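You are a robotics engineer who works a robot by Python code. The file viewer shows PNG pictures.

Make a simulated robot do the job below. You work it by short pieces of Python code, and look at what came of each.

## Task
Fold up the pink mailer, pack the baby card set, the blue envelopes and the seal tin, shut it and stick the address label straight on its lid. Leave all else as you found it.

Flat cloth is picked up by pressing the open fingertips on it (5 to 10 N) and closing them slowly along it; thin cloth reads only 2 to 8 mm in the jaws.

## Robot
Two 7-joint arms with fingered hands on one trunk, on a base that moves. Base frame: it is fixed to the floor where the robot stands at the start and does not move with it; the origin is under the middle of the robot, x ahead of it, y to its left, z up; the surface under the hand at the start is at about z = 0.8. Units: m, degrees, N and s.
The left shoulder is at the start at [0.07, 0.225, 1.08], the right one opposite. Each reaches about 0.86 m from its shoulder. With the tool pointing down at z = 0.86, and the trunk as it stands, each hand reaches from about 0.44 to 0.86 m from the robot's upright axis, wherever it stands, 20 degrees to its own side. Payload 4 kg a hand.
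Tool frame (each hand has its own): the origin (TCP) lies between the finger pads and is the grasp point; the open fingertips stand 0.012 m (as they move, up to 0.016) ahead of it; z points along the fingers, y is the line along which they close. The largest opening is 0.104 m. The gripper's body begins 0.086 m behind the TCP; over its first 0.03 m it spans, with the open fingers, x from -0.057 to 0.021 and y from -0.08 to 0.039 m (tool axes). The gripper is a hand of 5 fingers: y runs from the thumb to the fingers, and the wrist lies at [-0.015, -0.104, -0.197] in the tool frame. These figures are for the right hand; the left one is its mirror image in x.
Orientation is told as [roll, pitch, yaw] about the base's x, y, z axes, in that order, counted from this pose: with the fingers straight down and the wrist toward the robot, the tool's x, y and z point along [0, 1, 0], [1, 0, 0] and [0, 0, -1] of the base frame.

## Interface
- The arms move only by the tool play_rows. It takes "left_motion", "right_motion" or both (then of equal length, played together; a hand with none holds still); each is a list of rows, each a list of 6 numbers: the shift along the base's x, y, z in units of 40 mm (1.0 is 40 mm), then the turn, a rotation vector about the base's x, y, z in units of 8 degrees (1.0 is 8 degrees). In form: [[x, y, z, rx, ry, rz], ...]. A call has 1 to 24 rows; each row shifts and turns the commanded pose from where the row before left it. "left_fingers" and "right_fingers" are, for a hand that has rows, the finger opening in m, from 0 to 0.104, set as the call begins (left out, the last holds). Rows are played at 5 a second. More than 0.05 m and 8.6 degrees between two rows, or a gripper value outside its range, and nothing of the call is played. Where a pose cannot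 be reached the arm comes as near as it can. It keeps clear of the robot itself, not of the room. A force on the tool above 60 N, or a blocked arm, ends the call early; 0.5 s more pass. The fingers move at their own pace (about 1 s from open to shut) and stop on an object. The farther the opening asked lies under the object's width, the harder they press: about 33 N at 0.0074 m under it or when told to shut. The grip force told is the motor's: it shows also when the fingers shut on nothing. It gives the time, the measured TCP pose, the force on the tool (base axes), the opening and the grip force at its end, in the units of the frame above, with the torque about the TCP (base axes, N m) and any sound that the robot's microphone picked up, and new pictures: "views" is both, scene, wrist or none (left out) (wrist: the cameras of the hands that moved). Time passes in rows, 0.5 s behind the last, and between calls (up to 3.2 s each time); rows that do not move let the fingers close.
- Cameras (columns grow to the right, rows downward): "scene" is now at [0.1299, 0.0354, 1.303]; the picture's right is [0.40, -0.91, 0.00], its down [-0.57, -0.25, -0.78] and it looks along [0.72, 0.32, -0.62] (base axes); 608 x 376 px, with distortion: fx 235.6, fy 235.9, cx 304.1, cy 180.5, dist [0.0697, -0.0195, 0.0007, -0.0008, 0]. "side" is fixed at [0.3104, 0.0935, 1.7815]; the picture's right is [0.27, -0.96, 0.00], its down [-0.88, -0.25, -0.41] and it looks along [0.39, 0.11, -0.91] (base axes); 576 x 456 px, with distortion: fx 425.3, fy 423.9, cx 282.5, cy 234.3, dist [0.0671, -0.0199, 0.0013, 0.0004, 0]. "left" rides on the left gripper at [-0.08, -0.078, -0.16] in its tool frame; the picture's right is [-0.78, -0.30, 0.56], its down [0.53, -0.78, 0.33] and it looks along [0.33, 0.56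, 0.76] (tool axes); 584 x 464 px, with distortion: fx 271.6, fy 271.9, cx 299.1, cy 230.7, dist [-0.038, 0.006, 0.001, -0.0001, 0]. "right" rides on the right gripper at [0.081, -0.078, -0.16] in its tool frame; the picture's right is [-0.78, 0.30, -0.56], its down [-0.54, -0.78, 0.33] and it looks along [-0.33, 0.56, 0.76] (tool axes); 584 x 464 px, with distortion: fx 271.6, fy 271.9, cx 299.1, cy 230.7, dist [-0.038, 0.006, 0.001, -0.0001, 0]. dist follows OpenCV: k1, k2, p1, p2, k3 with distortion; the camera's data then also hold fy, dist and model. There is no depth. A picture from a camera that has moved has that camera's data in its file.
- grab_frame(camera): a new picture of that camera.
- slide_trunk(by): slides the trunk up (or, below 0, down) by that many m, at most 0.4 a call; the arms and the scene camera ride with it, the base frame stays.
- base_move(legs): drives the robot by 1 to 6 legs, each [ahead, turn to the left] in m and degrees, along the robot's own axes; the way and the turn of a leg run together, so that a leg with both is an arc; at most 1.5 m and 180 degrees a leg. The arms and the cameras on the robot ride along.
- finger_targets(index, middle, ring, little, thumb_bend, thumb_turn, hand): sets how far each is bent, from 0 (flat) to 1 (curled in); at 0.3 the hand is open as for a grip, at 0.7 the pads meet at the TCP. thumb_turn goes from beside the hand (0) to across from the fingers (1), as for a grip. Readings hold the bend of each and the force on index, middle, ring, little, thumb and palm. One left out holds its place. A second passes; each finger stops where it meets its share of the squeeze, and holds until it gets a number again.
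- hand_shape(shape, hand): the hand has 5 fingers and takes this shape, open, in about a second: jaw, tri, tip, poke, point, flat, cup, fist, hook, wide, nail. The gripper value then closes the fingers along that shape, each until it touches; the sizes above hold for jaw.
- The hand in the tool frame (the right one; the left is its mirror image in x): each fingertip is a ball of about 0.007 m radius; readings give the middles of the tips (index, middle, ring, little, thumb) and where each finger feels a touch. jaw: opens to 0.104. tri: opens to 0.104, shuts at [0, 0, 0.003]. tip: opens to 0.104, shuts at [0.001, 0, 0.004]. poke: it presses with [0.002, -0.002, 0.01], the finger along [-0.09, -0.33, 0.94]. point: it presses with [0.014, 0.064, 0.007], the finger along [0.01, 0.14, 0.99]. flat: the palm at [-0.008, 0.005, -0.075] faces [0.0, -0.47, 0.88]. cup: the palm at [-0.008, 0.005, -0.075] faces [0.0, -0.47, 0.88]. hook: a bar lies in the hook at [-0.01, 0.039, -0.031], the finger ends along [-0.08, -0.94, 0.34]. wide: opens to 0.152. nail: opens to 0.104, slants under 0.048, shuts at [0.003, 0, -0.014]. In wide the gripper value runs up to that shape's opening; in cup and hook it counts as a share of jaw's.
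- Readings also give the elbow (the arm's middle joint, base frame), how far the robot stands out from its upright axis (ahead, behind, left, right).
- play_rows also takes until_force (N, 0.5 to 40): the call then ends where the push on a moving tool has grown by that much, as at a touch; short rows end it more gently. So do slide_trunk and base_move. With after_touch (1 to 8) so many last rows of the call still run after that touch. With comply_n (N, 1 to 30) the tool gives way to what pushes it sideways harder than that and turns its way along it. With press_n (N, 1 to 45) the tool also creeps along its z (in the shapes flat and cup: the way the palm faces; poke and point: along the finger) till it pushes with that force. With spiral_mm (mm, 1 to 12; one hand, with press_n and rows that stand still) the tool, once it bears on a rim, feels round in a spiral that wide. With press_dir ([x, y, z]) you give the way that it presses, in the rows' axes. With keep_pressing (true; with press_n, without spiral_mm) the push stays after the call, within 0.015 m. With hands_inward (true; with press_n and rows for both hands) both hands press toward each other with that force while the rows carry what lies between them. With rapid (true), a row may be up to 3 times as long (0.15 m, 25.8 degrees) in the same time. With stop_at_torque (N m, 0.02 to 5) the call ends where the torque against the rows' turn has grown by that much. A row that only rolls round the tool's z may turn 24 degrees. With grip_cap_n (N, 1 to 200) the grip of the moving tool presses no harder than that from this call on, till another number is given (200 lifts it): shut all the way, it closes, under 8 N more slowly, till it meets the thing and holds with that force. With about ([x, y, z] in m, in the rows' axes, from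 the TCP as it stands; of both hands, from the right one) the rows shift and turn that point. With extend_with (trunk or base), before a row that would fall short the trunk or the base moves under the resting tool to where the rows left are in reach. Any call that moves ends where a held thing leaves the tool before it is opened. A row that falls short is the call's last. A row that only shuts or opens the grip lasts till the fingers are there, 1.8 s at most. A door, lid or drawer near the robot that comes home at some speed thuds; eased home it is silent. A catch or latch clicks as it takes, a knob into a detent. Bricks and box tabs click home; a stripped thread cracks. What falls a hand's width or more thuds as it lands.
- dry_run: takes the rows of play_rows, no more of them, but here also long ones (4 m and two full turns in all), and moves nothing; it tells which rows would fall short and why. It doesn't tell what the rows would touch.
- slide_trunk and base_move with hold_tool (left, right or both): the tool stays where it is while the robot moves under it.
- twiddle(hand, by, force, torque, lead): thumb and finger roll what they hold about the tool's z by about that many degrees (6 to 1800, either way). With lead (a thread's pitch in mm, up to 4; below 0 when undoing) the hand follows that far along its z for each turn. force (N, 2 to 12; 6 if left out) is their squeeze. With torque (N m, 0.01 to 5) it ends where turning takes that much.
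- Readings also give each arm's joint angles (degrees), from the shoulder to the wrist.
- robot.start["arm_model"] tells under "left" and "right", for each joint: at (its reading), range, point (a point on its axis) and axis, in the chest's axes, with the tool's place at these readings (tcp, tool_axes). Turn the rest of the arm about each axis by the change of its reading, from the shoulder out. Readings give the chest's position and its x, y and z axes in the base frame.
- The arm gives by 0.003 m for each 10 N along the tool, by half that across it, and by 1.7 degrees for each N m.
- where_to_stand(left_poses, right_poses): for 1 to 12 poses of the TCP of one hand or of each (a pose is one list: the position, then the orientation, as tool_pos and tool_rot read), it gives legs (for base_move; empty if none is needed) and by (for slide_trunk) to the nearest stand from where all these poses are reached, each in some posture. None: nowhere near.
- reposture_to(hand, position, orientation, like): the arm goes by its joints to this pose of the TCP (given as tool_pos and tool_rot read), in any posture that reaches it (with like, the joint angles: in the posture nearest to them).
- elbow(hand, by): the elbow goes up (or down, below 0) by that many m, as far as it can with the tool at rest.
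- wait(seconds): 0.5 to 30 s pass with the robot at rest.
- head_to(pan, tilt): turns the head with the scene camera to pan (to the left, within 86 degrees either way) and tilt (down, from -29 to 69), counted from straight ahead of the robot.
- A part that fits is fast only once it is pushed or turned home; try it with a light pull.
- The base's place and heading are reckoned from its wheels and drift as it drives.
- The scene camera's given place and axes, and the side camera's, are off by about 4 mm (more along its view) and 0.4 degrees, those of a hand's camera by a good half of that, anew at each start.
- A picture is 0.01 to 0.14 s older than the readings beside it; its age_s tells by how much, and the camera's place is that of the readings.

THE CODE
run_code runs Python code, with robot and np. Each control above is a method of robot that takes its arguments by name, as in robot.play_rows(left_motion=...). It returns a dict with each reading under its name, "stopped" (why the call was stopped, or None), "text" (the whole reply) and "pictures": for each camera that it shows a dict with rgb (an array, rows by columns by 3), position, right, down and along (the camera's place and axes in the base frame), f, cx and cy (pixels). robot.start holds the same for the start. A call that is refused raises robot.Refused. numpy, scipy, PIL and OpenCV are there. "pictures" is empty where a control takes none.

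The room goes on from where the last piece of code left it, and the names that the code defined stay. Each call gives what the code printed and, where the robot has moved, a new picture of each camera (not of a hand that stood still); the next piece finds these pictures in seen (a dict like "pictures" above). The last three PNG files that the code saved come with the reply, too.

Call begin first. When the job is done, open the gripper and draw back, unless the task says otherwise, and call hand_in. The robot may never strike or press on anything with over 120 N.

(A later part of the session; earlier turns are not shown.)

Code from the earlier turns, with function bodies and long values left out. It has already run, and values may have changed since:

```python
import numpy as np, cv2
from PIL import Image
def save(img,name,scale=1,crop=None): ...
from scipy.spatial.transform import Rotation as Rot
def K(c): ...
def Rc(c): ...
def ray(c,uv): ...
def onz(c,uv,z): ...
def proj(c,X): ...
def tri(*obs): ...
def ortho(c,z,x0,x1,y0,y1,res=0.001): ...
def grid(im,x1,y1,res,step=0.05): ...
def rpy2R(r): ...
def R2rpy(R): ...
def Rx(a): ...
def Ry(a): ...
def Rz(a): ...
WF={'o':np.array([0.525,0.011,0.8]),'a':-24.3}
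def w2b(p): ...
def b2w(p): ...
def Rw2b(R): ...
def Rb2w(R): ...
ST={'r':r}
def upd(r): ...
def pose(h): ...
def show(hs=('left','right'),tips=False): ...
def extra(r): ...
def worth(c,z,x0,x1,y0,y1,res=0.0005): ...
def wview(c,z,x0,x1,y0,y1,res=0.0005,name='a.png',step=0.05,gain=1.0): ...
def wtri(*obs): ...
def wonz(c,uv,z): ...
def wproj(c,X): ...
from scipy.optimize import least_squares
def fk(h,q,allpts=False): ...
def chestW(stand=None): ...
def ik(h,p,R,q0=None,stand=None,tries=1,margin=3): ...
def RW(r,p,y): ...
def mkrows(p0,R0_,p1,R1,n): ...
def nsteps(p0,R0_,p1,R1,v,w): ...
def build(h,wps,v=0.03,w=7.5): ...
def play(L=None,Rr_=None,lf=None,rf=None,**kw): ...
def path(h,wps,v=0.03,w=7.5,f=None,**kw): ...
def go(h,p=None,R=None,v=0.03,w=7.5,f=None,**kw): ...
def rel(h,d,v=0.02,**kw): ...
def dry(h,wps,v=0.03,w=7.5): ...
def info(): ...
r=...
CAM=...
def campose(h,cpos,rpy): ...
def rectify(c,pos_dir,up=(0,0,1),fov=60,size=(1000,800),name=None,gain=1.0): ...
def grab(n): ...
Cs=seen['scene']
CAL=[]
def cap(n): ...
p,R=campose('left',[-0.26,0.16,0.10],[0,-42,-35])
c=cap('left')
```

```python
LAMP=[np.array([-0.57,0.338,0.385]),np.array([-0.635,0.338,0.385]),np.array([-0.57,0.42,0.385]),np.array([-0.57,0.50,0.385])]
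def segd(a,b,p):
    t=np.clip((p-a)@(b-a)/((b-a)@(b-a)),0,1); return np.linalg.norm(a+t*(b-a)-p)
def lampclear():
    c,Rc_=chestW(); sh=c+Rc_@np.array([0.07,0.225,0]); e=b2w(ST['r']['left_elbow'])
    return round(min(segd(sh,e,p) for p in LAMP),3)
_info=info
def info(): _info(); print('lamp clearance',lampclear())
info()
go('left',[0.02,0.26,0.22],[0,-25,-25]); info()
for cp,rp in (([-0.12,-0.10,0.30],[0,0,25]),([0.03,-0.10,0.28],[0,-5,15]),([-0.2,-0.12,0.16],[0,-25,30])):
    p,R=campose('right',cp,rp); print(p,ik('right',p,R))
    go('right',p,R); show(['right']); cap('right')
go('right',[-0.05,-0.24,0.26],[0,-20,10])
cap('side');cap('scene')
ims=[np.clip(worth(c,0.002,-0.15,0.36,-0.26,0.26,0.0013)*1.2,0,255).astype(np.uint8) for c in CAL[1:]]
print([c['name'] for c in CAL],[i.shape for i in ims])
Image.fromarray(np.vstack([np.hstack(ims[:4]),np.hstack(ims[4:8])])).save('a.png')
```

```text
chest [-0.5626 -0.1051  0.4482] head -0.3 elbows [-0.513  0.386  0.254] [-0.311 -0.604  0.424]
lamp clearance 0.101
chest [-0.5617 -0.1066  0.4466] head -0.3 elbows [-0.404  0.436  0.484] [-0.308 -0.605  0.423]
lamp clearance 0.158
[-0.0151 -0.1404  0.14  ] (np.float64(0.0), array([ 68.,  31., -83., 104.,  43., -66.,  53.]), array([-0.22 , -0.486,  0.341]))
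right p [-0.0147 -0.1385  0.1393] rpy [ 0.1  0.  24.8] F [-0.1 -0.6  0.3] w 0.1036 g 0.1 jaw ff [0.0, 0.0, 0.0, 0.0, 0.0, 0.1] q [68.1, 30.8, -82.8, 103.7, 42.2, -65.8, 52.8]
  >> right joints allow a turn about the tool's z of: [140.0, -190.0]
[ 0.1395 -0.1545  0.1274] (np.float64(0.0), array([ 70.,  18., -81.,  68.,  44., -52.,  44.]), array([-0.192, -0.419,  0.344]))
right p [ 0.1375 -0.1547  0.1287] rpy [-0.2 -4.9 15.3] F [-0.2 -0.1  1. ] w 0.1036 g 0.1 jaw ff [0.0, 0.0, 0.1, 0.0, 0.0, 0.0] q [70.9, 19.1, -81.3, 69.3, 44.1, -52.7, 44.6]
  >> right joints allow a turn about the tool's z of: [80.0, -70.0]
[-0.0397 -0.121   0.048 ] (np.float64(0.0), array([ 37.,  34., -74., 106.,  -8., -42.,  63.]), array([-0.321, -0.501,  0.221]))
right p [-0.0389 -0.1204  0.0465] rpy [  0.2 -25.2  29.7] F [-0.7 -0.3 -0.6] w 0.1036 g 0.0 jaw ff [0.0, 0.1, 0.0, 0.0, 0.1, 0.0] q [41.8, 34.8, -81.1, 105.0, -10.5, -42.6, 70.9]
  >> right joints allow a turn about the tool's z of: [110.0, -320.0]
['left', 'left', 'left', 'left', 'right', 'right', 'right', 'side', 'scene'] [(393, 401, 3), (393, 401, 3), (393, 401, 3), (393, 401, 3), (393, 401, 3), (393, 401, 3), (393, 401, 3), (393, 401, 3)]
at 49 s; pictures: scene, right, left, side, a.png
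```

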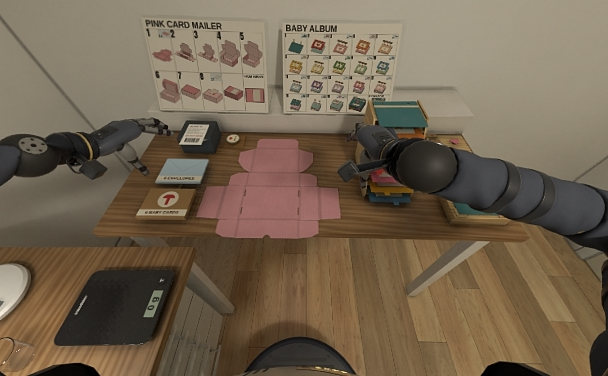

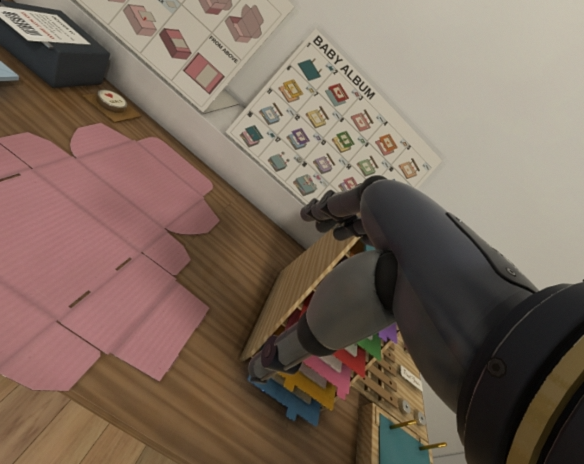

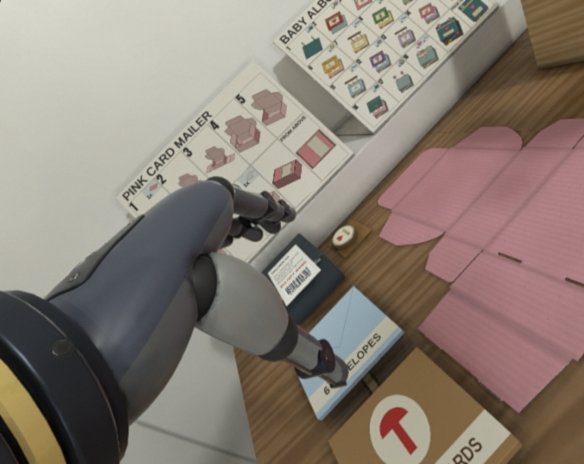

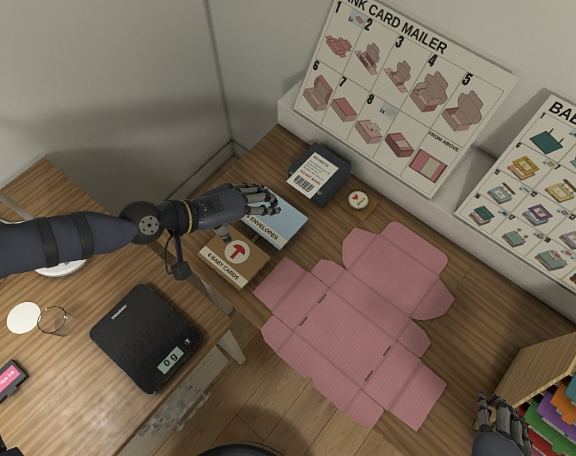

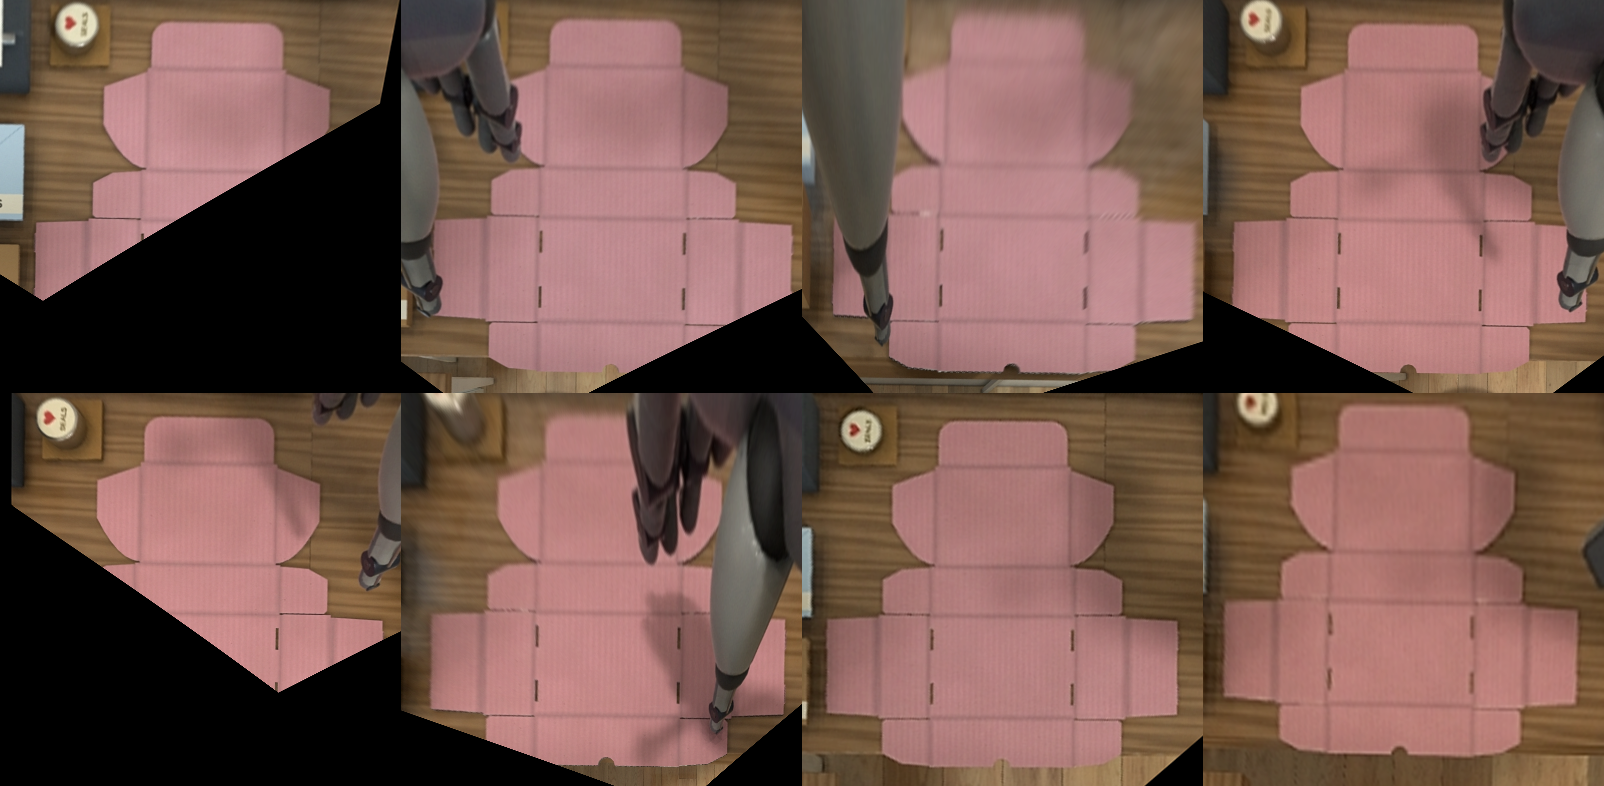

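```python
res=0.0005; x0,x1,y0,y1=-0.17,0.38,-0.28,0.28
def feat(im):
    g=cv2.GaussianBlur(im.astype(np.float32),(0,0),1.5); return np.log(g[...,2]+5)
OR=[worth(c,0.002,x0,x1,y0,y1,res) for c in CAL]
T=feat(OR[7])
fp=[(x,y*s) for s in (1,-1) for x,y in [(0.038,0.091),(-0.033,0.091),(0.068,0.228),(-0.056,0.228),(0.072,0.155),(-0.063,0.155),(0.135,0.09),(0.263,0.085),(0.24,0.143),(0.318,0.078),(0.118,0.15),(-0.11,0.153),(-0.063,0.097),(0.07,0.097)]]+[(-0.12,0.0)]
obs=[]
for ci,c in enumerate(CAL):
    if ci==0: continue
    F=feat(OR[ci]); 
    for pi,(x,y) in enumerate(fp):
        r0=int(round((x1-x)/res));c0=int(round((y1-y)/res));hw=34;sw=24
        off=(-36,-4) if c['name']=='scene' else (0,0)
        tm=T[r0-hw:r0+hw+1,c0-hw:c0+hw+1]
        ra,ca=r0+off[0]-hw-sw,c0+off[1]-hw-sw
        if ra<0 or ca<0: continue
        win=F[ra:ra+2*(hw+sw)+1,ca:ca+2*(hw+sw)+1]
        m=cv2.matchTemplate(win,tm,cv2.TM_CCOEFF_NORMED); _,mv,_,(u,v)=cv2.minMaxLoc(m)
        if mv<0.85 or u in(0,2*sw) or v in (0,2*sw): continue
        du=0.5*(m[v,u-1]-m[v,u+1])/(m[v,u-1]-2*m[v,u]+m[v,u+1]);dv=0.5*(m[v-1,u]-m[v+1,u])/(m[v-1,u]-2*m[v,u]+m[v+1,u])
        X=[x1-(ra+hw+v+dv)*res,y1-(ca+hw+u+du)*res,0.002]
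        obs.append((ci,pi,wproj(c,X)[0]))
print(len(obs),np.bincount([o[0] for o in obs]))
NM=['left','right','scene','side']
def corr(c,d):
    c2=dict(c); R=Rc(c); R2=R@Rot.from_rotvec(d[3:]).as_matrix()
    c2['position']=np.array(c['position'])+R@d[:3]; c2['right'],c2['down'],c2['along']=R2.T; return c2
sig={'left':(.0025,.25),'right':(.0025,.25),'scene':(.004,.4),'side':(.012,1.0)}
def resid(z):
    D={n:z[6*i:6*i+6] for i,n in enumerate(NM)}; zz=z[24]; Pp=np.c_[z[25:].reshape(-1,2),np.full(len(fp),zz)]
    pr=[wproj(corr(c,D[c['name']]),Pp) for c in CAL]
    e=[(pr[ci][pi]-uv)/0.6 for ci,pi,uv in obs]
    pri=[np.r_[D[n][:3]/sig[n][0],D[n][3:]/np.radians(sig[n][1])] for n in NM]
    return np.r_[np.concatenate(e),np.concatenate(pri)]
s=least_squares(resid,np.r_[np.zeros(24),0.002,np.array(fp).ravel()],loss='soft_l1',x_scale=0.001)
DC={n:s.x[6*i:6*i+6] for i,n in enumerate(NM)}
for n in NM: print(n,DC[n][:3]*1000,np.degrees(DC[n][3:]))
print('z',s.x[24]); PP=s.x[25:].reshape(-1,2); print(np.c_[np.array(fp),PP])
e=s.fun[:2*len(obs)].reshape(-1,2)*0.6
for ci in range(1,9): print(ci,np.sqrt((e[[o[0]==ci for o in obs]]**2).mean()).round(2),end='; ')
```

```text
105 [ 0  0  2  2 21 12 14 29 25]
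left [0.1839 0.6454 1.115 ] [-0.0887  0.0816 -0.0099]
right [1.0618 0.5342 1.683 ] [ 0.0786 -0.043  -0.1824]
scene [ 6.5005  4.5083 -5.8192] [-0.3716  0.3642 -0.5489]
side [ 8.0024  3.1196 -3.6238] [0.0492 0.1661 0.2752]
z 0.002381436487130664
[[ 0.038   0.091   0.0421  0.0809]
 [-0.033   0.091  -0.0292  0.0812]
 [ 0.068   0.228   0.0728  0.2176]
 [-0.056   0.228  -0.0509  0.219 ]
 [ 0.072   0.155   0.0766  0.1447]
 [-0.063   0.155  -0.0587  0.1451]
 [ 0.135   0.09    0.1398  0.0791]
 [ 0.263   0.085   0.2681  0.0733]
 [ 0.24    0.143   0.2451  0.132 ]
 [ 0.318   0.078   0.3225  0.0666]
 [ 0.118   0.15    0.1223  0.14  ]
 [-0.11    0.153  -0.1062  0.1438]
 [-0.063   0.097  -0.059   0.087 ]
 [ 0.07    0.097   0.0742  0.0866]
 [ 0.038  -0.091   0.0412 -0.1013]
 [-0.033  -0.091  -0.0304 -0.1012]
 [ 0.068  -0.228   0.0702 -0.2388]
 [-0.056  -0.228  -0.0548 -0.2387]
 [ 0.072  -0.155   0.0745 -0.1659]
 [-0.063  -0.155  -0.061  -0.1651]
 [ 0.135  -0.09    0.1381 -0.1009]
 [ 0.263  -0.085   0.2666 -0.0966]
 [ 0.24   -0.143   0.243  -0.1546]
 [ 0.318  -0.078   0.3216 -0.09  ]
 [ 0.118  -0.15    0.1209 -0.161 ]
 [-0.11   -0.153  -0.1061 -0.163 ]
 [-0.063  -0.097  -0.0606 -0.107 ]
 [ 0.07   -0.097   0.073  -0.1077]
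 [-0.12    0.     -0.1172 -0.0096]]
code13:41: RuntimeWarning: Mean of empty slice.
  for ci in range(1,9): print(ci,np.sqrt((e[[o[0]==ci for o in obs]]**2).mean()).round(2),end='; ')
numpy/_core/_methods.py:144: RuntimeWarning: invalid value encountered in scalar divide
  ret = ret.dtype.type(ret / rcount)
1 nan; 2 0.17; 3 0.17; 4 0.15; 5 0.16; 6 0.2; 7 0.16; 8 0.13;
at 49 s; pictures: none, as the robot has not moved
```

```python
fp=[tuple(p) for p in PP]
CC=[corr(c,DC[c['name']]) for c in CAL]
OR=[worth(c,0.002,x0,x1,y0,y1,res) for c in CC]; T=feat(OR[7]); obs=[]
for ci,c in enumerate(CC):
    if ci==0: continue
    F=feat(OR[ci])
    for pi,(x,y) in enumerate(fp):
        r0=int(round((x1-x)/res));c0=int(round((y1-y)/res));hw=32;sw=16
        tm=T[r0-hw:r0+hw+1,c0-hw:c0+hw+1]; ra,ca=r0-hw-sw,c0-hw-sw
        if ra<0 or ca<0: continue
        win=F[ra:ra+2*(hw+sw)+1,ca:ca+2*(hw+sw)+1]
        m=cv2.matchTemplate(win,tm,cv2.TM_CCOEFF_NORMED); _,mv,_,(u,v)=cv2.minMaxLoc(m)
        if mv<0.85 or u in(0,2*sw) or v in (0,2*sw): continue
        du=0.5*(m[v,u-1]-m[v,u+1])/(m[v,u-1]-2*m[v,u]+m[v,u+1]);dv=0.5*(m[v-1,u]-m[v+1,u])/(m[v-1,u]-2*m[v,u]+m[v+1,u])
        obs.append((ci,pi,wproj(c,[x1-(ra+hw+v+dv)*res,y1-(ca+hw+u+du)*res,0.002])[0]))
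print(np.bincount([o[0] for o in obs]))
s=least_squares(resid,s.x,loss='soft_l1',x_scale=0.001)
DC={n:s.x[6*i:6*i+6] for i,n in enumerate(NM)}
for n in NM: print(n,DC[n][:3]*1000,np.degrees(DC[n][3:]))
print('z',s.x[24]); PP=s.x[25:].reshape(-1,2)
e=s.fun[:2*len(obs)].reshape(-1,2)*0.6
for ci in range(1,9): print(ci,np.sqrt((e[[o[0]==ci for o in obs]]**2).mean()).round(2),end='; ')
mid=(PP[:14]+PP[14:28])/2; k=np.polyfit(mid[:,0],mid[:,1],1); print('axis',np.degrees(k[0]),k[1])
cx=(PP[[12,13,26,27],0]).mean(); print(cx)
WF['o']=w2b([cx,np.polyval(k,cx),0]); WF['a']+=np.degrees(k[0]); print(WF)
_grab=grab
def fix(c,n): 
    c2=corr(c,DC[n]); c2['name']=n; return c2
def grab(n): return fix(_grab(n),n)
def sn(n): return fix(seen[n],n)
wview(fix(CAL[7],'side'),0.002,-0.15,0.36,-0.26,0.26,0.0005,'a.png',gain=1.3);
wview(fix(CAL[4],'right'),0.002,-0.14,0.15,-0.02,0.25,0.00025,'b.png',step=0.01,gain=1.3);
```

```text
[ 0  8 21 20 23 12 15 29 25]
left [0.2645 0.9111 5.8509] [-0.0139  0.0334  0.006 ]
right [ 3.1033 -0.396   2.32  ] [-0.1809 -0.0409 -0.0797]
scene [ 4.5088  2.4539 -4.333 ] [-0.4286  0.6061 -0.4093]
side [ 7.6635 -3.2713 -0.4572] [-0.2901  0.3744  0.4927]
z 0.003408220575049352
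1 0.52; 2 0.26; 3 0.36; 4 0.23; 5 0.4; 6 0.21; 7 0.15; 8 0.14; axis -0.5471322027856735 -0.011630849699625127
0.008227943124872709
{'o': array([ 0.5277, -0.0031,  0.8   ]), 'a': np.float64(-24.847132202785673)}
at 49 s; pictures: a.png, b.png
```

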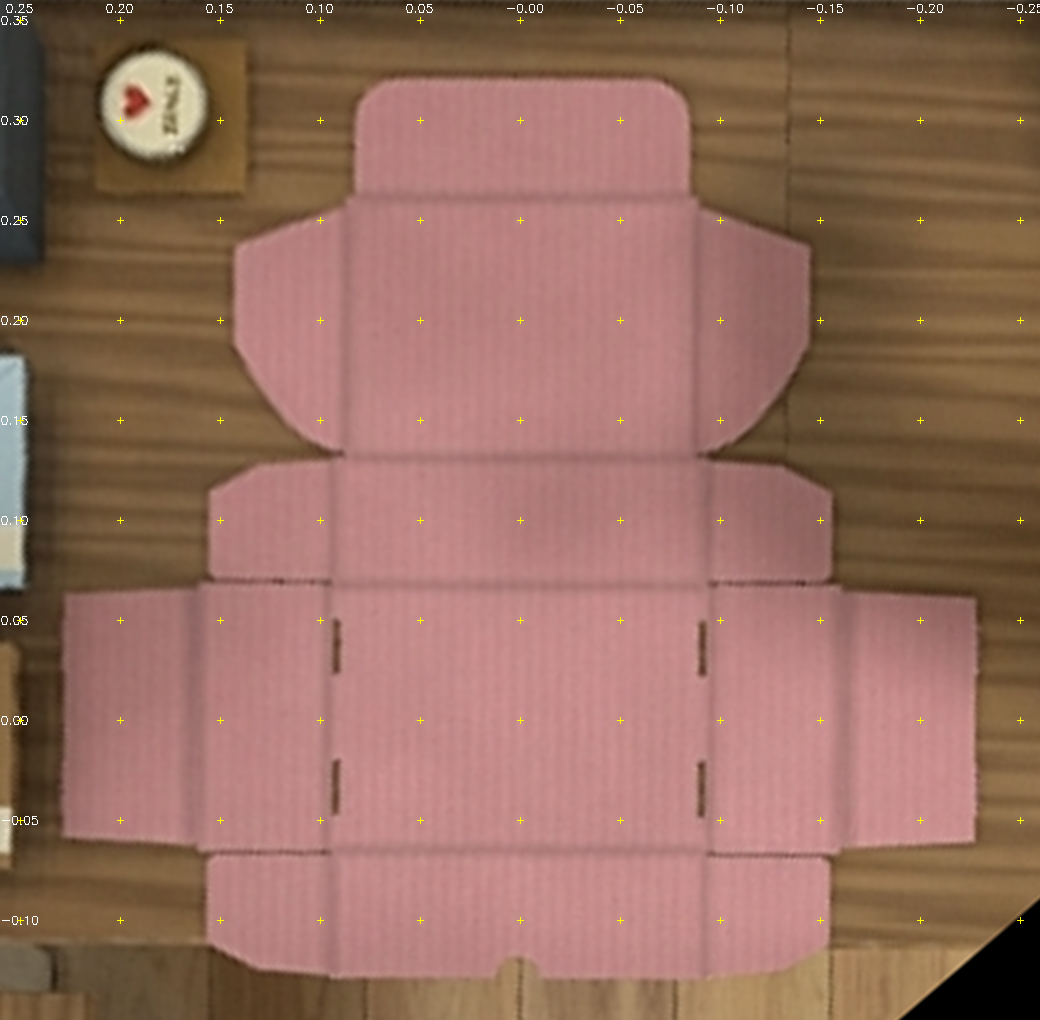

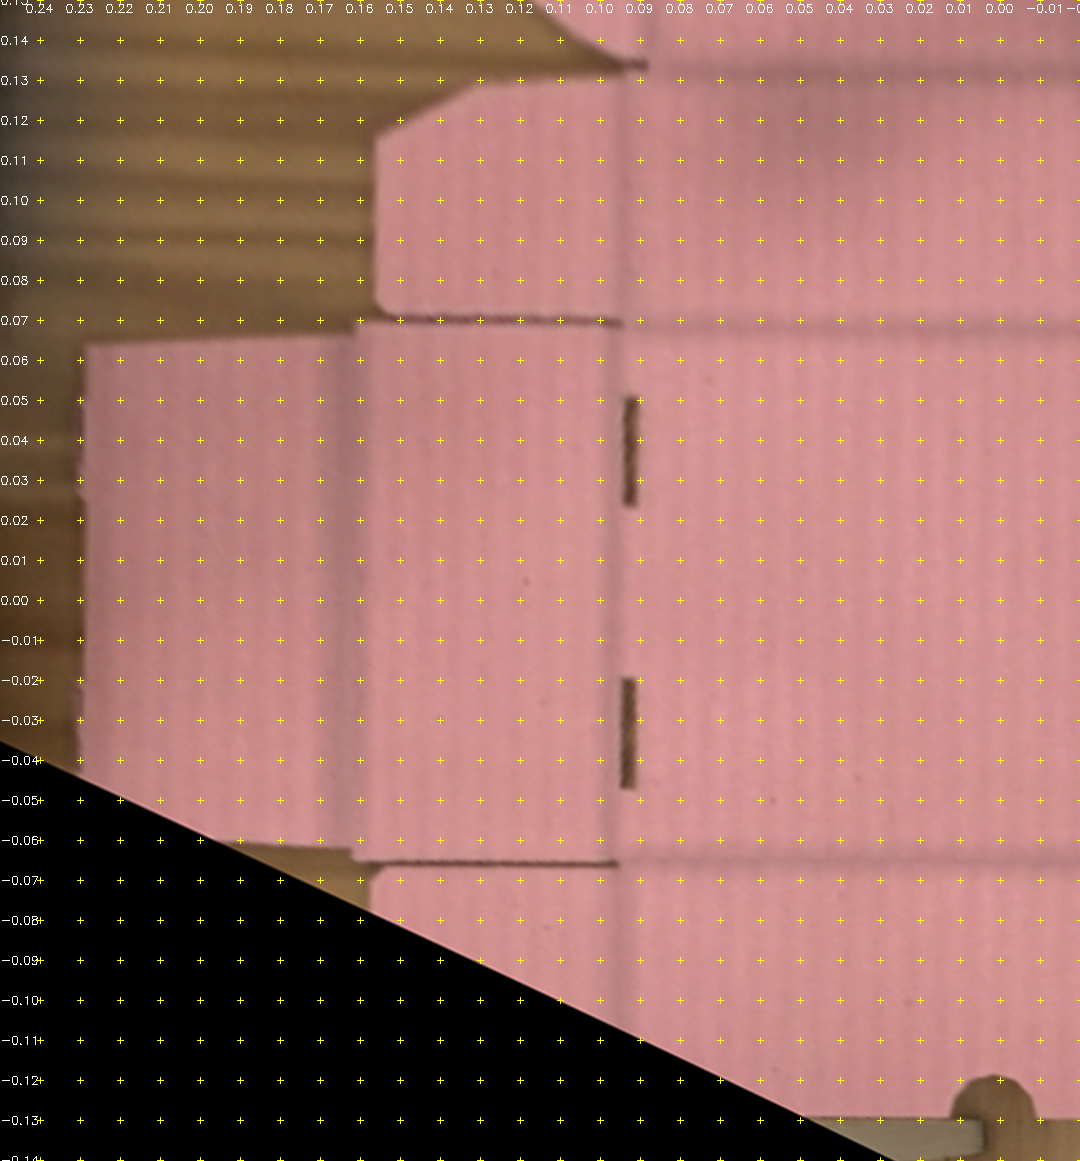

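```python
def shape(h,s): return upd(robot.hand_shape(shape=s,hand=h))
def fing(h,**k): return upd(robot.finger_targets(hand=h,**k))
def tipsT(h): return np.array(ST['r'][h+'_fingertips'])
def tipsW(h):
    p,R=pose(h); return p+tipsT(h)@R.T
go('right',[-0.05,-0.14,0.24],[0,-20,20])
for s_ in ['poke','point','flat','hook','nail','tip','tri','wide']:
    shape('right',s_); print(s_,ST['r']['right_bend'],tipsT('right').round(3).tolist())
shape('right','jaw')
for b in [0,0.15,0.3,0.5,0.7,0.85]:
    fing('right',index=b,middle=b,ring=b,little=b,thumb_bend=0); print(b,ST['r']['right_bend'],tipsT('right').round(3).tolist())
fing('right',index=0,middle=1,ring=1,little=1,thumb_bend=0,thumb_turn=0); print(ST['r']['right_bend'],tipsT('right').round(3).tolist())
fing('right',thumb_bend=0.5); print(ST['r']['right_bend'],tipsT('right').round(3).tolist())
fing('right',thumb_bend=1); print(ST['r']['right_bend'],tipsT('right').round(3).tolist())
shape('left','poke')
go('left',[0.03,0.10,0.2],[0,-10,-35]); show(); info()
c=grab('scene'); rectify(c,[0.0,0.0,0.25],fov=50,size=(1100,700),name='a.png',gain=1.6);
```

```text
poke [0.72, 0.9, 0.92, 0.92, 1.0, 0.87] [[0.003, -0.005, 0.001], [-0.009, -0.003, -0.042], [-0.025, -0.008, -0.051], [-0.038, -0.008, -0.056], [0.015, 0.004, -0.035]]
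point [0.27, 0.98, 0.96, 0.96, 0.99, 0.58] [[0.014, 0.064, 0.0], [-0.01, -0.008, -0.055], [-0.025, -0.011, -0.056], [-0.038, -0.011, -0.062], [0.019, 0.032, -0.026]]
flat [0.03, 0.06, 0.08, 0.2, 0.33, 0.23] [[0.012, 0.093, -0.022], [-0.011, 0.098, -0.011], [-0.032, 0.089, -0.016], [-0.056, 0.064, -0.025], [0.042, 0.057, -0.047]]
hook [0.56, 0.48, 0.56, 0.62, 0.75, 0.13] [[0.007, 0.035, -0.015], [-0.011, 0.041, -0.007], [-0.029, 0.033, -0.015], [-0.048, 0.025, -0.028], [0.049, 0.05, -0.044]]
nail [0.32, 0.9, 0.93, 0.94, 0.32, 0.93] [[0.0, 0.055, 0.003], [-0.009, -0.003, -0.043], [-0.025, -0.006, -0.052], [-0.037, -0.007, -0.057], [0.007, -0.053, 0.004]]
tip [0.31, 0.93, 0.95, 0.96, 0.22, 0.98] [[0.0, 0.057, 0.003], [-0.009, -0.003, -0.047], [-0.025, -0.007, -0.055], [-0.035, -0.008, -0.062], [-0.0, -0.06, 0.002]]
tri [0.32, 0.36, 0.95, 0.96, 0.33, 0.98] [[0.008, 0.055, 0.004], [-0.009, 0.052, 0.005], [-0.025, -0.007, -0.055], [-0.035, -0.008, -0.062], [0.0, -0.059, 0.002]]
wide [0.14, 0.17, 0.2, 0.14, 0.0, 1.0] [[0.006, 0.082, -0.014], [-0.011, 0.081, -0.011], [-0.029, 0.074, -0.013], [-0.047, 0.069, -0.028], [0.002, -0.084, -0.015]]
0 [0.12, 0.04, 0.0, 0.07, 0.03, 0.97] [[0.009, 0.081, -0.009], [-0.011, 0.102, -0.015], [-0.033, 0.097, -0.024], [-0.052, 0.071, -0.03], [-0.001, -0.077, -0.007]]
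0.15 [0.15, 0.15, 0.15, 0.15, 0.03, 0.97] [[0.009, 0.079, -0.008], [-0.01, 0.085, -0.003], [-0.03, 0.08, -0.009], [-0.048, 0.067, -0.026], [-0.001, -0.077, -0.007]]
0.3 [0.3, 0.29, 0.3, 0.32, 0.03, 0.97] [[0.006, 0.059, 0.003], [-0.011, 0.061, 0.004], [-0.028, 0.06, -0.001], [-0.043, 0.055, -0.018], [-0.001, -0.077, -0.007]]
0.5 [0.45, 0.5, 0.5, 0.43, 0.03, 0.97] [[0.006, 0.04, 0.005], [-0.012, 0.033, 0.004], [-0.028, 0.034, -0.0], [-0.044, 0.043, -0.013], [-0.001, -0.077, -0.007]]
0.7 [0.7, 0.7, 0.69, 0.66, 0.03, 0.97] [[0.006, 0.006, 0.004], [-0.012, 0.007, 0.004], [-0.028, 0.008, 0.0], [-0.044, 0.013, -0.011], [-0.001, -0.077, -0.007]]
0.85 [0.79, 0.83, 0.82, 0.8, 0.03, 0.97] [[0.005, -0.011, -0.011], [-0.01, -0.014, -0.023], [-0.024, -0.015, -0.024], [-0.034, -0.011, -0.028], [-0.001, -0.077, -0.007]]
[0.38, 0.97, 0.95, 0.93, 0.05, 0.54] [[0.008, 0.049, 0.004], [-0.009, -0.012, -0.052], [-0.024, -0.017, -0.054], [-0.034, -0.018, -0.054], [0.069, -0.072, -0.028]]
[0.01, 1.0, 1.0, 1.0, 0.42, 0.25] [[0.012, 0.093, -0.021], [-0.009, -0.007, -0.058], [-0.024, -0.01, -0.063], [-0.036, -0.01, -0.067], [0.09, -0.019, -0.045]]
[0.0, 1.0, 1.0, 1.0, 1.0, 0.36] [[0.012, 0.095, -0.022], [-0.009, -0.007, -0.058], [-0.024, -0.01, -0.063], [-0.036, -0.01, -0.067], [0.044, 0.042, -0.051]]
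left p [0.033  0.0962 0.2042] rpy [  0.2  -9.9 -35.4] F [ 0.2  0.5 -0.7] w 0.0001 g 0.2 poke ff [0.1, 0.0, 0.1, 0.0, 0.1, 0.0] q [36.0, 32.6, -20.3, 100.8, -128.0, 74.8, 172.5]
right p [-0.0467 -0.1406  0.2395] rpy [ -0.2 -19.7  19.9] F [-0.4  0.6  0.5] w 0.0479 g 0.1 fingers ff [0.0, 0.0, 0.0, 0.0, 0.0, 0.1] q [62.9, 37.4, -72.3, 125.7, 22.2, -75.9, 64.2]
  >> left joints allow a turn about the tool's z of: [350.0, -20.0]
chest [-0.5685 -0.1003  0.449 ] head 0.2 elbows [-0.321  0.298  0.232] [-0.25  -0.508  0.326]
lamp clearance 0.203
at 77 s; pictures: scene, right, left, side, a.png
```

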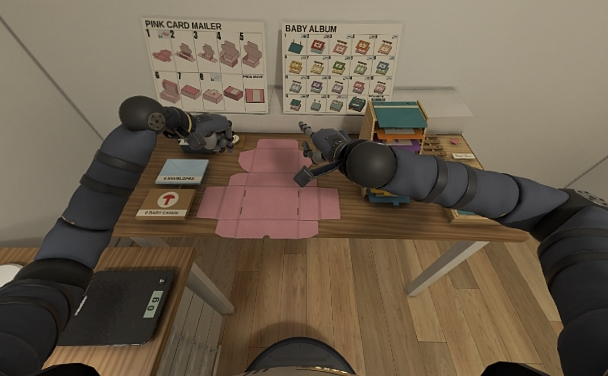

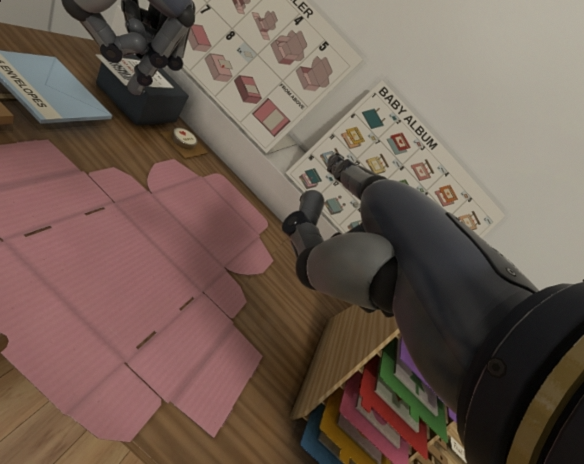

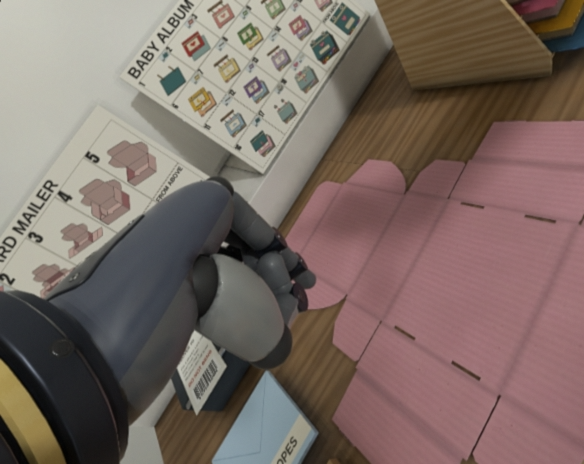

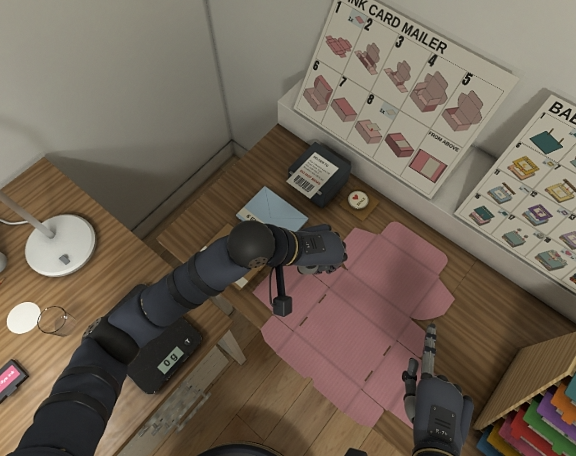

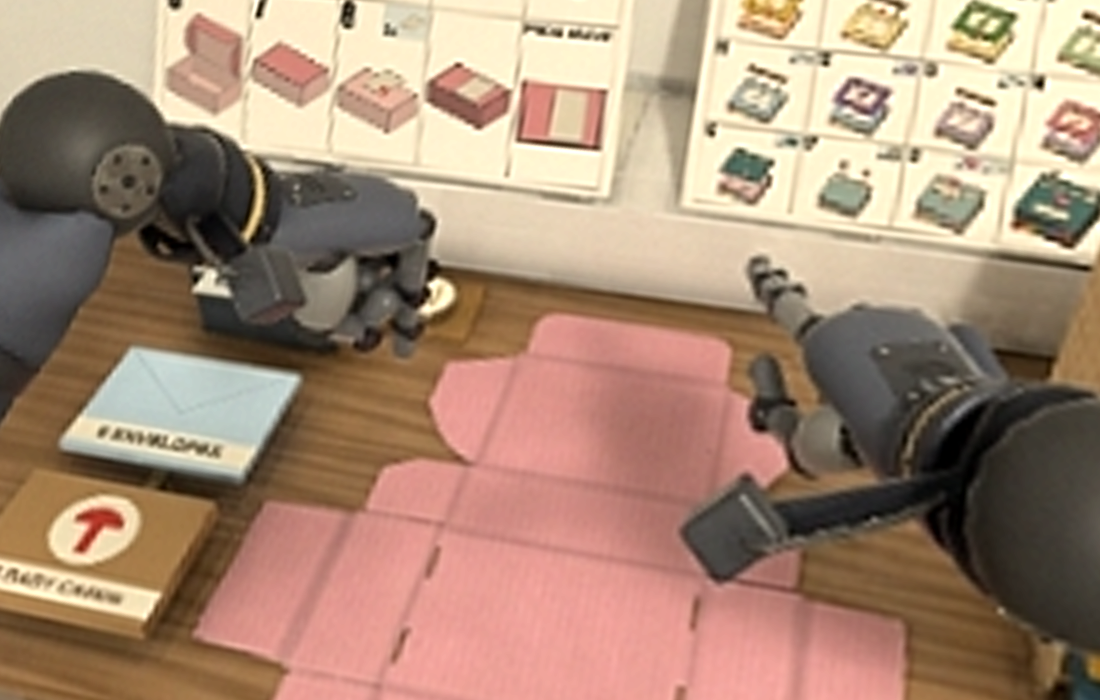

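```python
def repost(h,p,rpy,like):
    R=RW(*rpy) if np.ndim(rpy)==1 else rpy
    return upd(robot.reposture_to(hand=h,position=[float(a) for a in w2b(p)],orientation=[float(a) for a in R2rpy(Rw2b(R))],like=[float(a) for a in like]))
go('right',[-0.12,-0.27,0.26],[0,-30,10])
go('left',[0.03,0.13,0.30],[0,-10,-20])
e,q,el=ik('left',[0.03,0.12,0.28],RW(0,-10,-20),q0=[60,40,-60,100,45,-65,40]); print(e,q,el)
repost('left',[0.03,0.12,0.28],[0,-10,-20],q); show(); info()
```

```text
0.0 [ 63.  54. -54. 108.  58. -65.  28.] [-0.312  0.384  0.367]
left p [0.0303 0.1197 0.2802] rpy [ -0.2 -10.2 -20. ] F [-0.9 -0.3 -0.2] w 0.0001 g 0.0 poke ff [0.0, 0.0, 0.0, 0.0, 0.0, 0.1] q [64.2, 54.6, -55.2, 107.8, 58.1, -64.5, 28.8]
right p [-0.0989 -0.231   0.2535] rpy [ -0.1 -27.2  13.1] F [0.1 0.4 0.1] w 0.0479 g 0.1 fingers ff [0.1, 0.1, 0.0, 0.1, 0.0, 0.0] q [55.7, 56.8, -70.7, 143.7, 10.5, -75.7, 73.0]
chest [-0.5695 -0.0995  0.4488] head 0.2 elbows [-0.312  0.387  0.371] [-0.33  -0.589  0.344]
lamp clearance 0.183
at 85 s; pictures: scene, right, left, side
```

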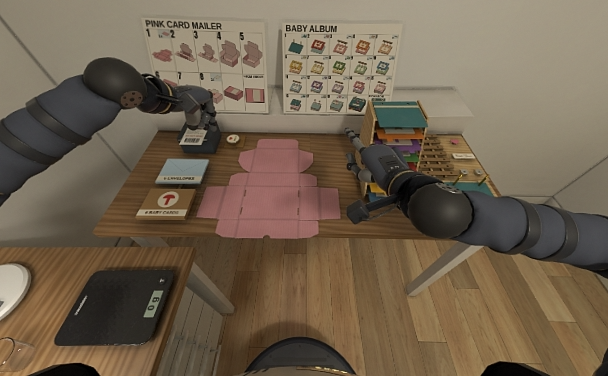

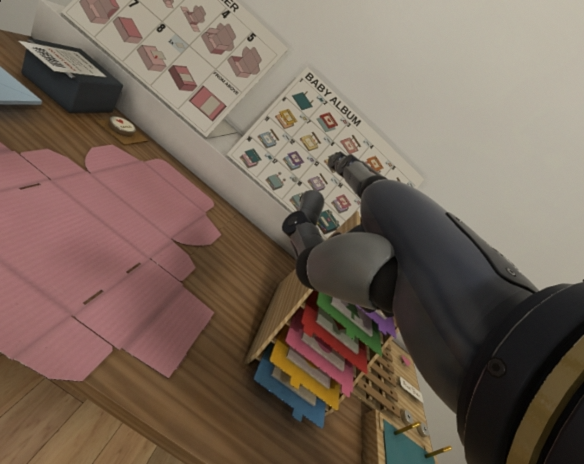

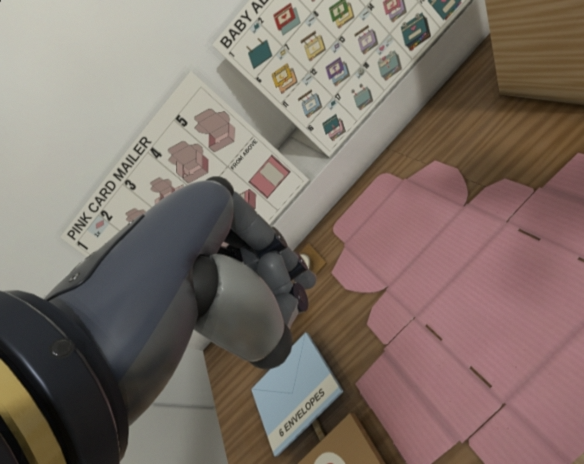

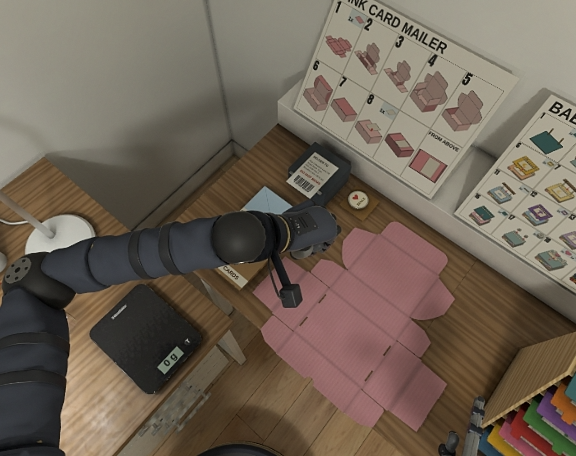

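```python
def tipgo(h,tp,rpy,i=0,**kw):
    R=RW(*rpy) if np.ndim(rpy)==1 else rpy
    return go(h,np.array(tp)-R@tipsT(h)[i],R,**kw)
def tippath(h,pts,i=0,off=None,**kw):
    t=tipsT(h)[i] if off is None else np.array(off); wps=[]
    for w in pts:
        R=RW(*w[1]) if np.ndim(w[1])==1 else w[1]
        wps.append((np.array(w[0])-R@t,R)+tuple(w[2:]))
    return path(h,wps,**kw)
tipgo('left',[0.01,0.035,0.03],[0,0,-40]); show(['left'],True)
rel('left',[0,0,-0.035],v=0.002,until_force=3); show(['left'],True); info()
```

```text
left p [0.0099 0.0382 0.032 ] rpy [  0.1   0.1 -40.2] F [ 0.2  0.1 -0.8] w 0.0001 g 0.1 poke ff [0.0, 0.0, 0.0, 0.0, 0.0, 0.0] q [49.5, 38.8, -68.8, 87.3, 55.9, -45.9, 6.1]
   tips [[0.0098, 0.0354, 0.0296], [0.0135, 0.0471, 0.0783], [0.0208, 0.062, 0.0867], [0.0277, 0.0711, 0.0941], [0.0037, 0.0353, 0.0733]]
  >> left joints allow a turn about the tool's z of: [100.0, -180.0]
STOPPED: stopped in row 13 (left hand): the force on the tool changed by as much as was asked; the commanded pose now lies on the row's line, as far along as the tool got
left p [0.0094 0.0378 0.0126] rpy [  0.2   0.1 -40. ] F [ 0.2  0.2 -0.1] w 0.0001 g 0.0 poke ff [0.0, 0.0, 0.1, 0.0, 0.0, 0.0] q [48.0, 37.6, -69.2, 84.8, 55.1, -43.7, 5.1]
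   tips [[0.0056, 0.0363, 0.0105], [0.013, 0.0466, 0.0589], [0.0202, 0.0616, 0.0673], [0.027, 0.0707, 0.0747], [0.0032, 0.0348, 0.0539]]
  >> left joints allow a turn about the tool's z of: [90.0, -170.0]
  >> stopped in row 13 (left hand): the force on the tool changed by as much as was asked; the commanded pose now lies on the row's line, as far along as the tool got
chest [-0.5695 -0.0995  0.4492] head 0.2 elbows [-0.294  0.313  0.272] [-0.331 -0.591  0.343]
lamp clearance 0.204
at 91 s; pictures: scene, left, side
```

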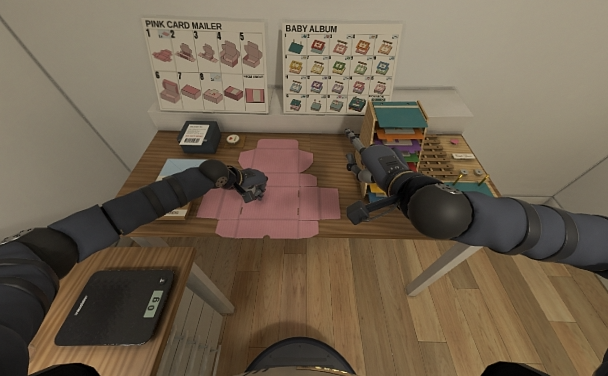

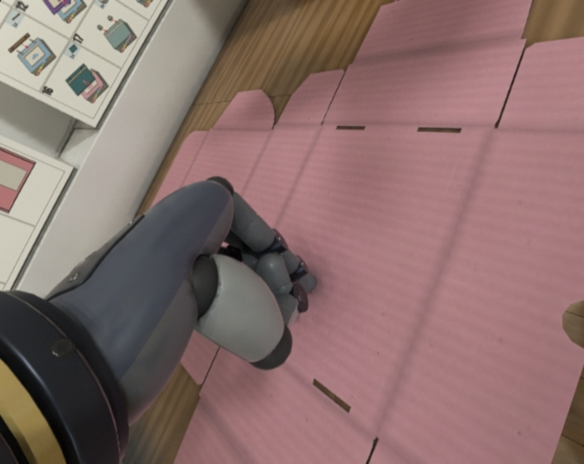

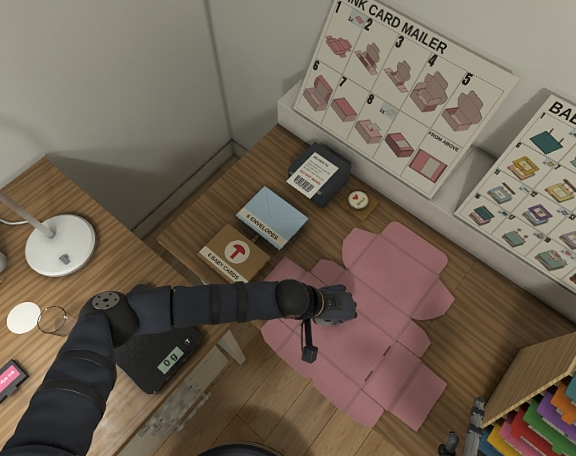

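```python
def hold(h,N=8,n=5,d=(0,0,-1),keep=True):
    a={h+'_motion':[[0.]*6]*n,'press_n':N,'press_dir':[float(x) for x in Rw2b(np.array(d,float))]}
    if keep: a['keep_pressing']=True
    return upd(robot.play_rows(**a))
hold('left',8); show(['left'],True)
tipgo('right',[-0.14,-0.10,0.12],[0,-10,20]); show(['right'],True)
tipgo('right',[-0.155,-0.04,0.02],[0,-15,15]); 
tipgo('right',[-0.15,-0.035,-0.015],[0,-15,15],v=0.01); show(tips=True); info()
```

```text
left p [0.0101 0.036  0.0121] rpy [  0.2  -0.3 -40. ] F [0.9 0.4 7.8] w 0.0001 g 0.0 poke ff [7.6, 0.1, 0.1, 0.0, 0.0, 0.0] q [47.8, 37.5, -69.0, 84.6, 55.0, -43.3, 5.0]
   tips [[0.0085, 0.0354, 0.0098], [0.0134, 0.0451, 0.0584], [0.0206, 0.06, 0.0668], [0.0274, 0.0692, 0.0742], [0.0037, 0.0333, 0.0534]]
  >> left_mean force: [0.68, 0.81, 6.32]
  >> left_still pressing with: 8
  >> left_touch: [[-0.0053, 0.0019, 0.011], -, -, -, -]
  >> right_mean force: [-0.04, -0.34, -0.11]
  >> left joints allow a turn about the tool's z of: [90.0, -170.0]
right p [-0.112  -0.2207  0.2309] rpy [ -0.1 -25.2  14.2] F [ 0.3 -0.1  0.5] w 0.0479 g 0.0 fingers ff [0.1, 0.1, 0.0, 0.0, 0.0, 0.1] q [52.8, 54.8, -72.9, 143.8, 7.5, -76.7, 73.1]
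   tips [[-0.0405, -0.19, 0.295], [-0.1399, -0.2371, 0.2803], [-0.1411, -0.2532, 0.2837], [-0.1396, -0.2652, 0.2874], [-0.101, -0.1936, 0.2781]]
  >> left_still pressing with: 8
  >> left_touch: [[-0.0043, 0.0013, 0.0101], -, -, -, -]
  >> right hand out of reach, approached as far as the arm can: row 2 (row 2: joint 4 at its end (1 is at the shoulder); short by 0.03 m and 2.0 degrees)
  >> right joints allow a turn about the tool's z of: [40.0, -300.0]
left p [0.0098 0.036  0.008 ] rpy [  0.1  -0.2 -40. ] F [-0.3 -0.9  7.6] w 0.0001 g 0.0 poke ff [6.8, 0.1, 0.0, 0.1, 0.0, 0.0] q [47.7, 37.1, -69.2, 83.9, 55.1, -43.0, 4.7]
   tips [[0.0, 0.0391, 0.0098], [0.0132, 0.045, 0.0543], [0.0204, 0.06, 0.0626], [0.0272, 0.0691, 0.07], [0.0023, 0.0336, 0.0491]]
right p [-0.2282 -0.0693 -0.0661] rpy [  0.  -14.7  14.6] F [0.4 0.6 0.8] w 0.0479 g 0.0 fingers ff [0.0, 0.0, 0.1, 0.0, 0.1, 0.0] q [25.5, 21.4, -96.1, 104.3, -29.1, -75.0, 89.5]
   tips [[-0.1469, -0.0355, -0.0171], [-0.2467, -0.0836, -0.0119], [-0.2472, -0.0995, -0.0076], [-0.2448, -0.1113, -0.0037], [-0.2093, -0.0401, -0.0228]]
  >> left_still pressing with: 8
  >> left_touch: [[-0.0075, -0.009, 0.0071], -, -, -, -]
  >> right joints allow a turn about the tool's z of: [80.0, -110.0]
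chest [-0.5703 -0.1004  0.4489] head 0.2 elbows [-0.291  0.308  0.268] [-0.367 -0.427  0.162]
lamp clearance 0.206
at 97 s; pictures: scene, right, left, side
```

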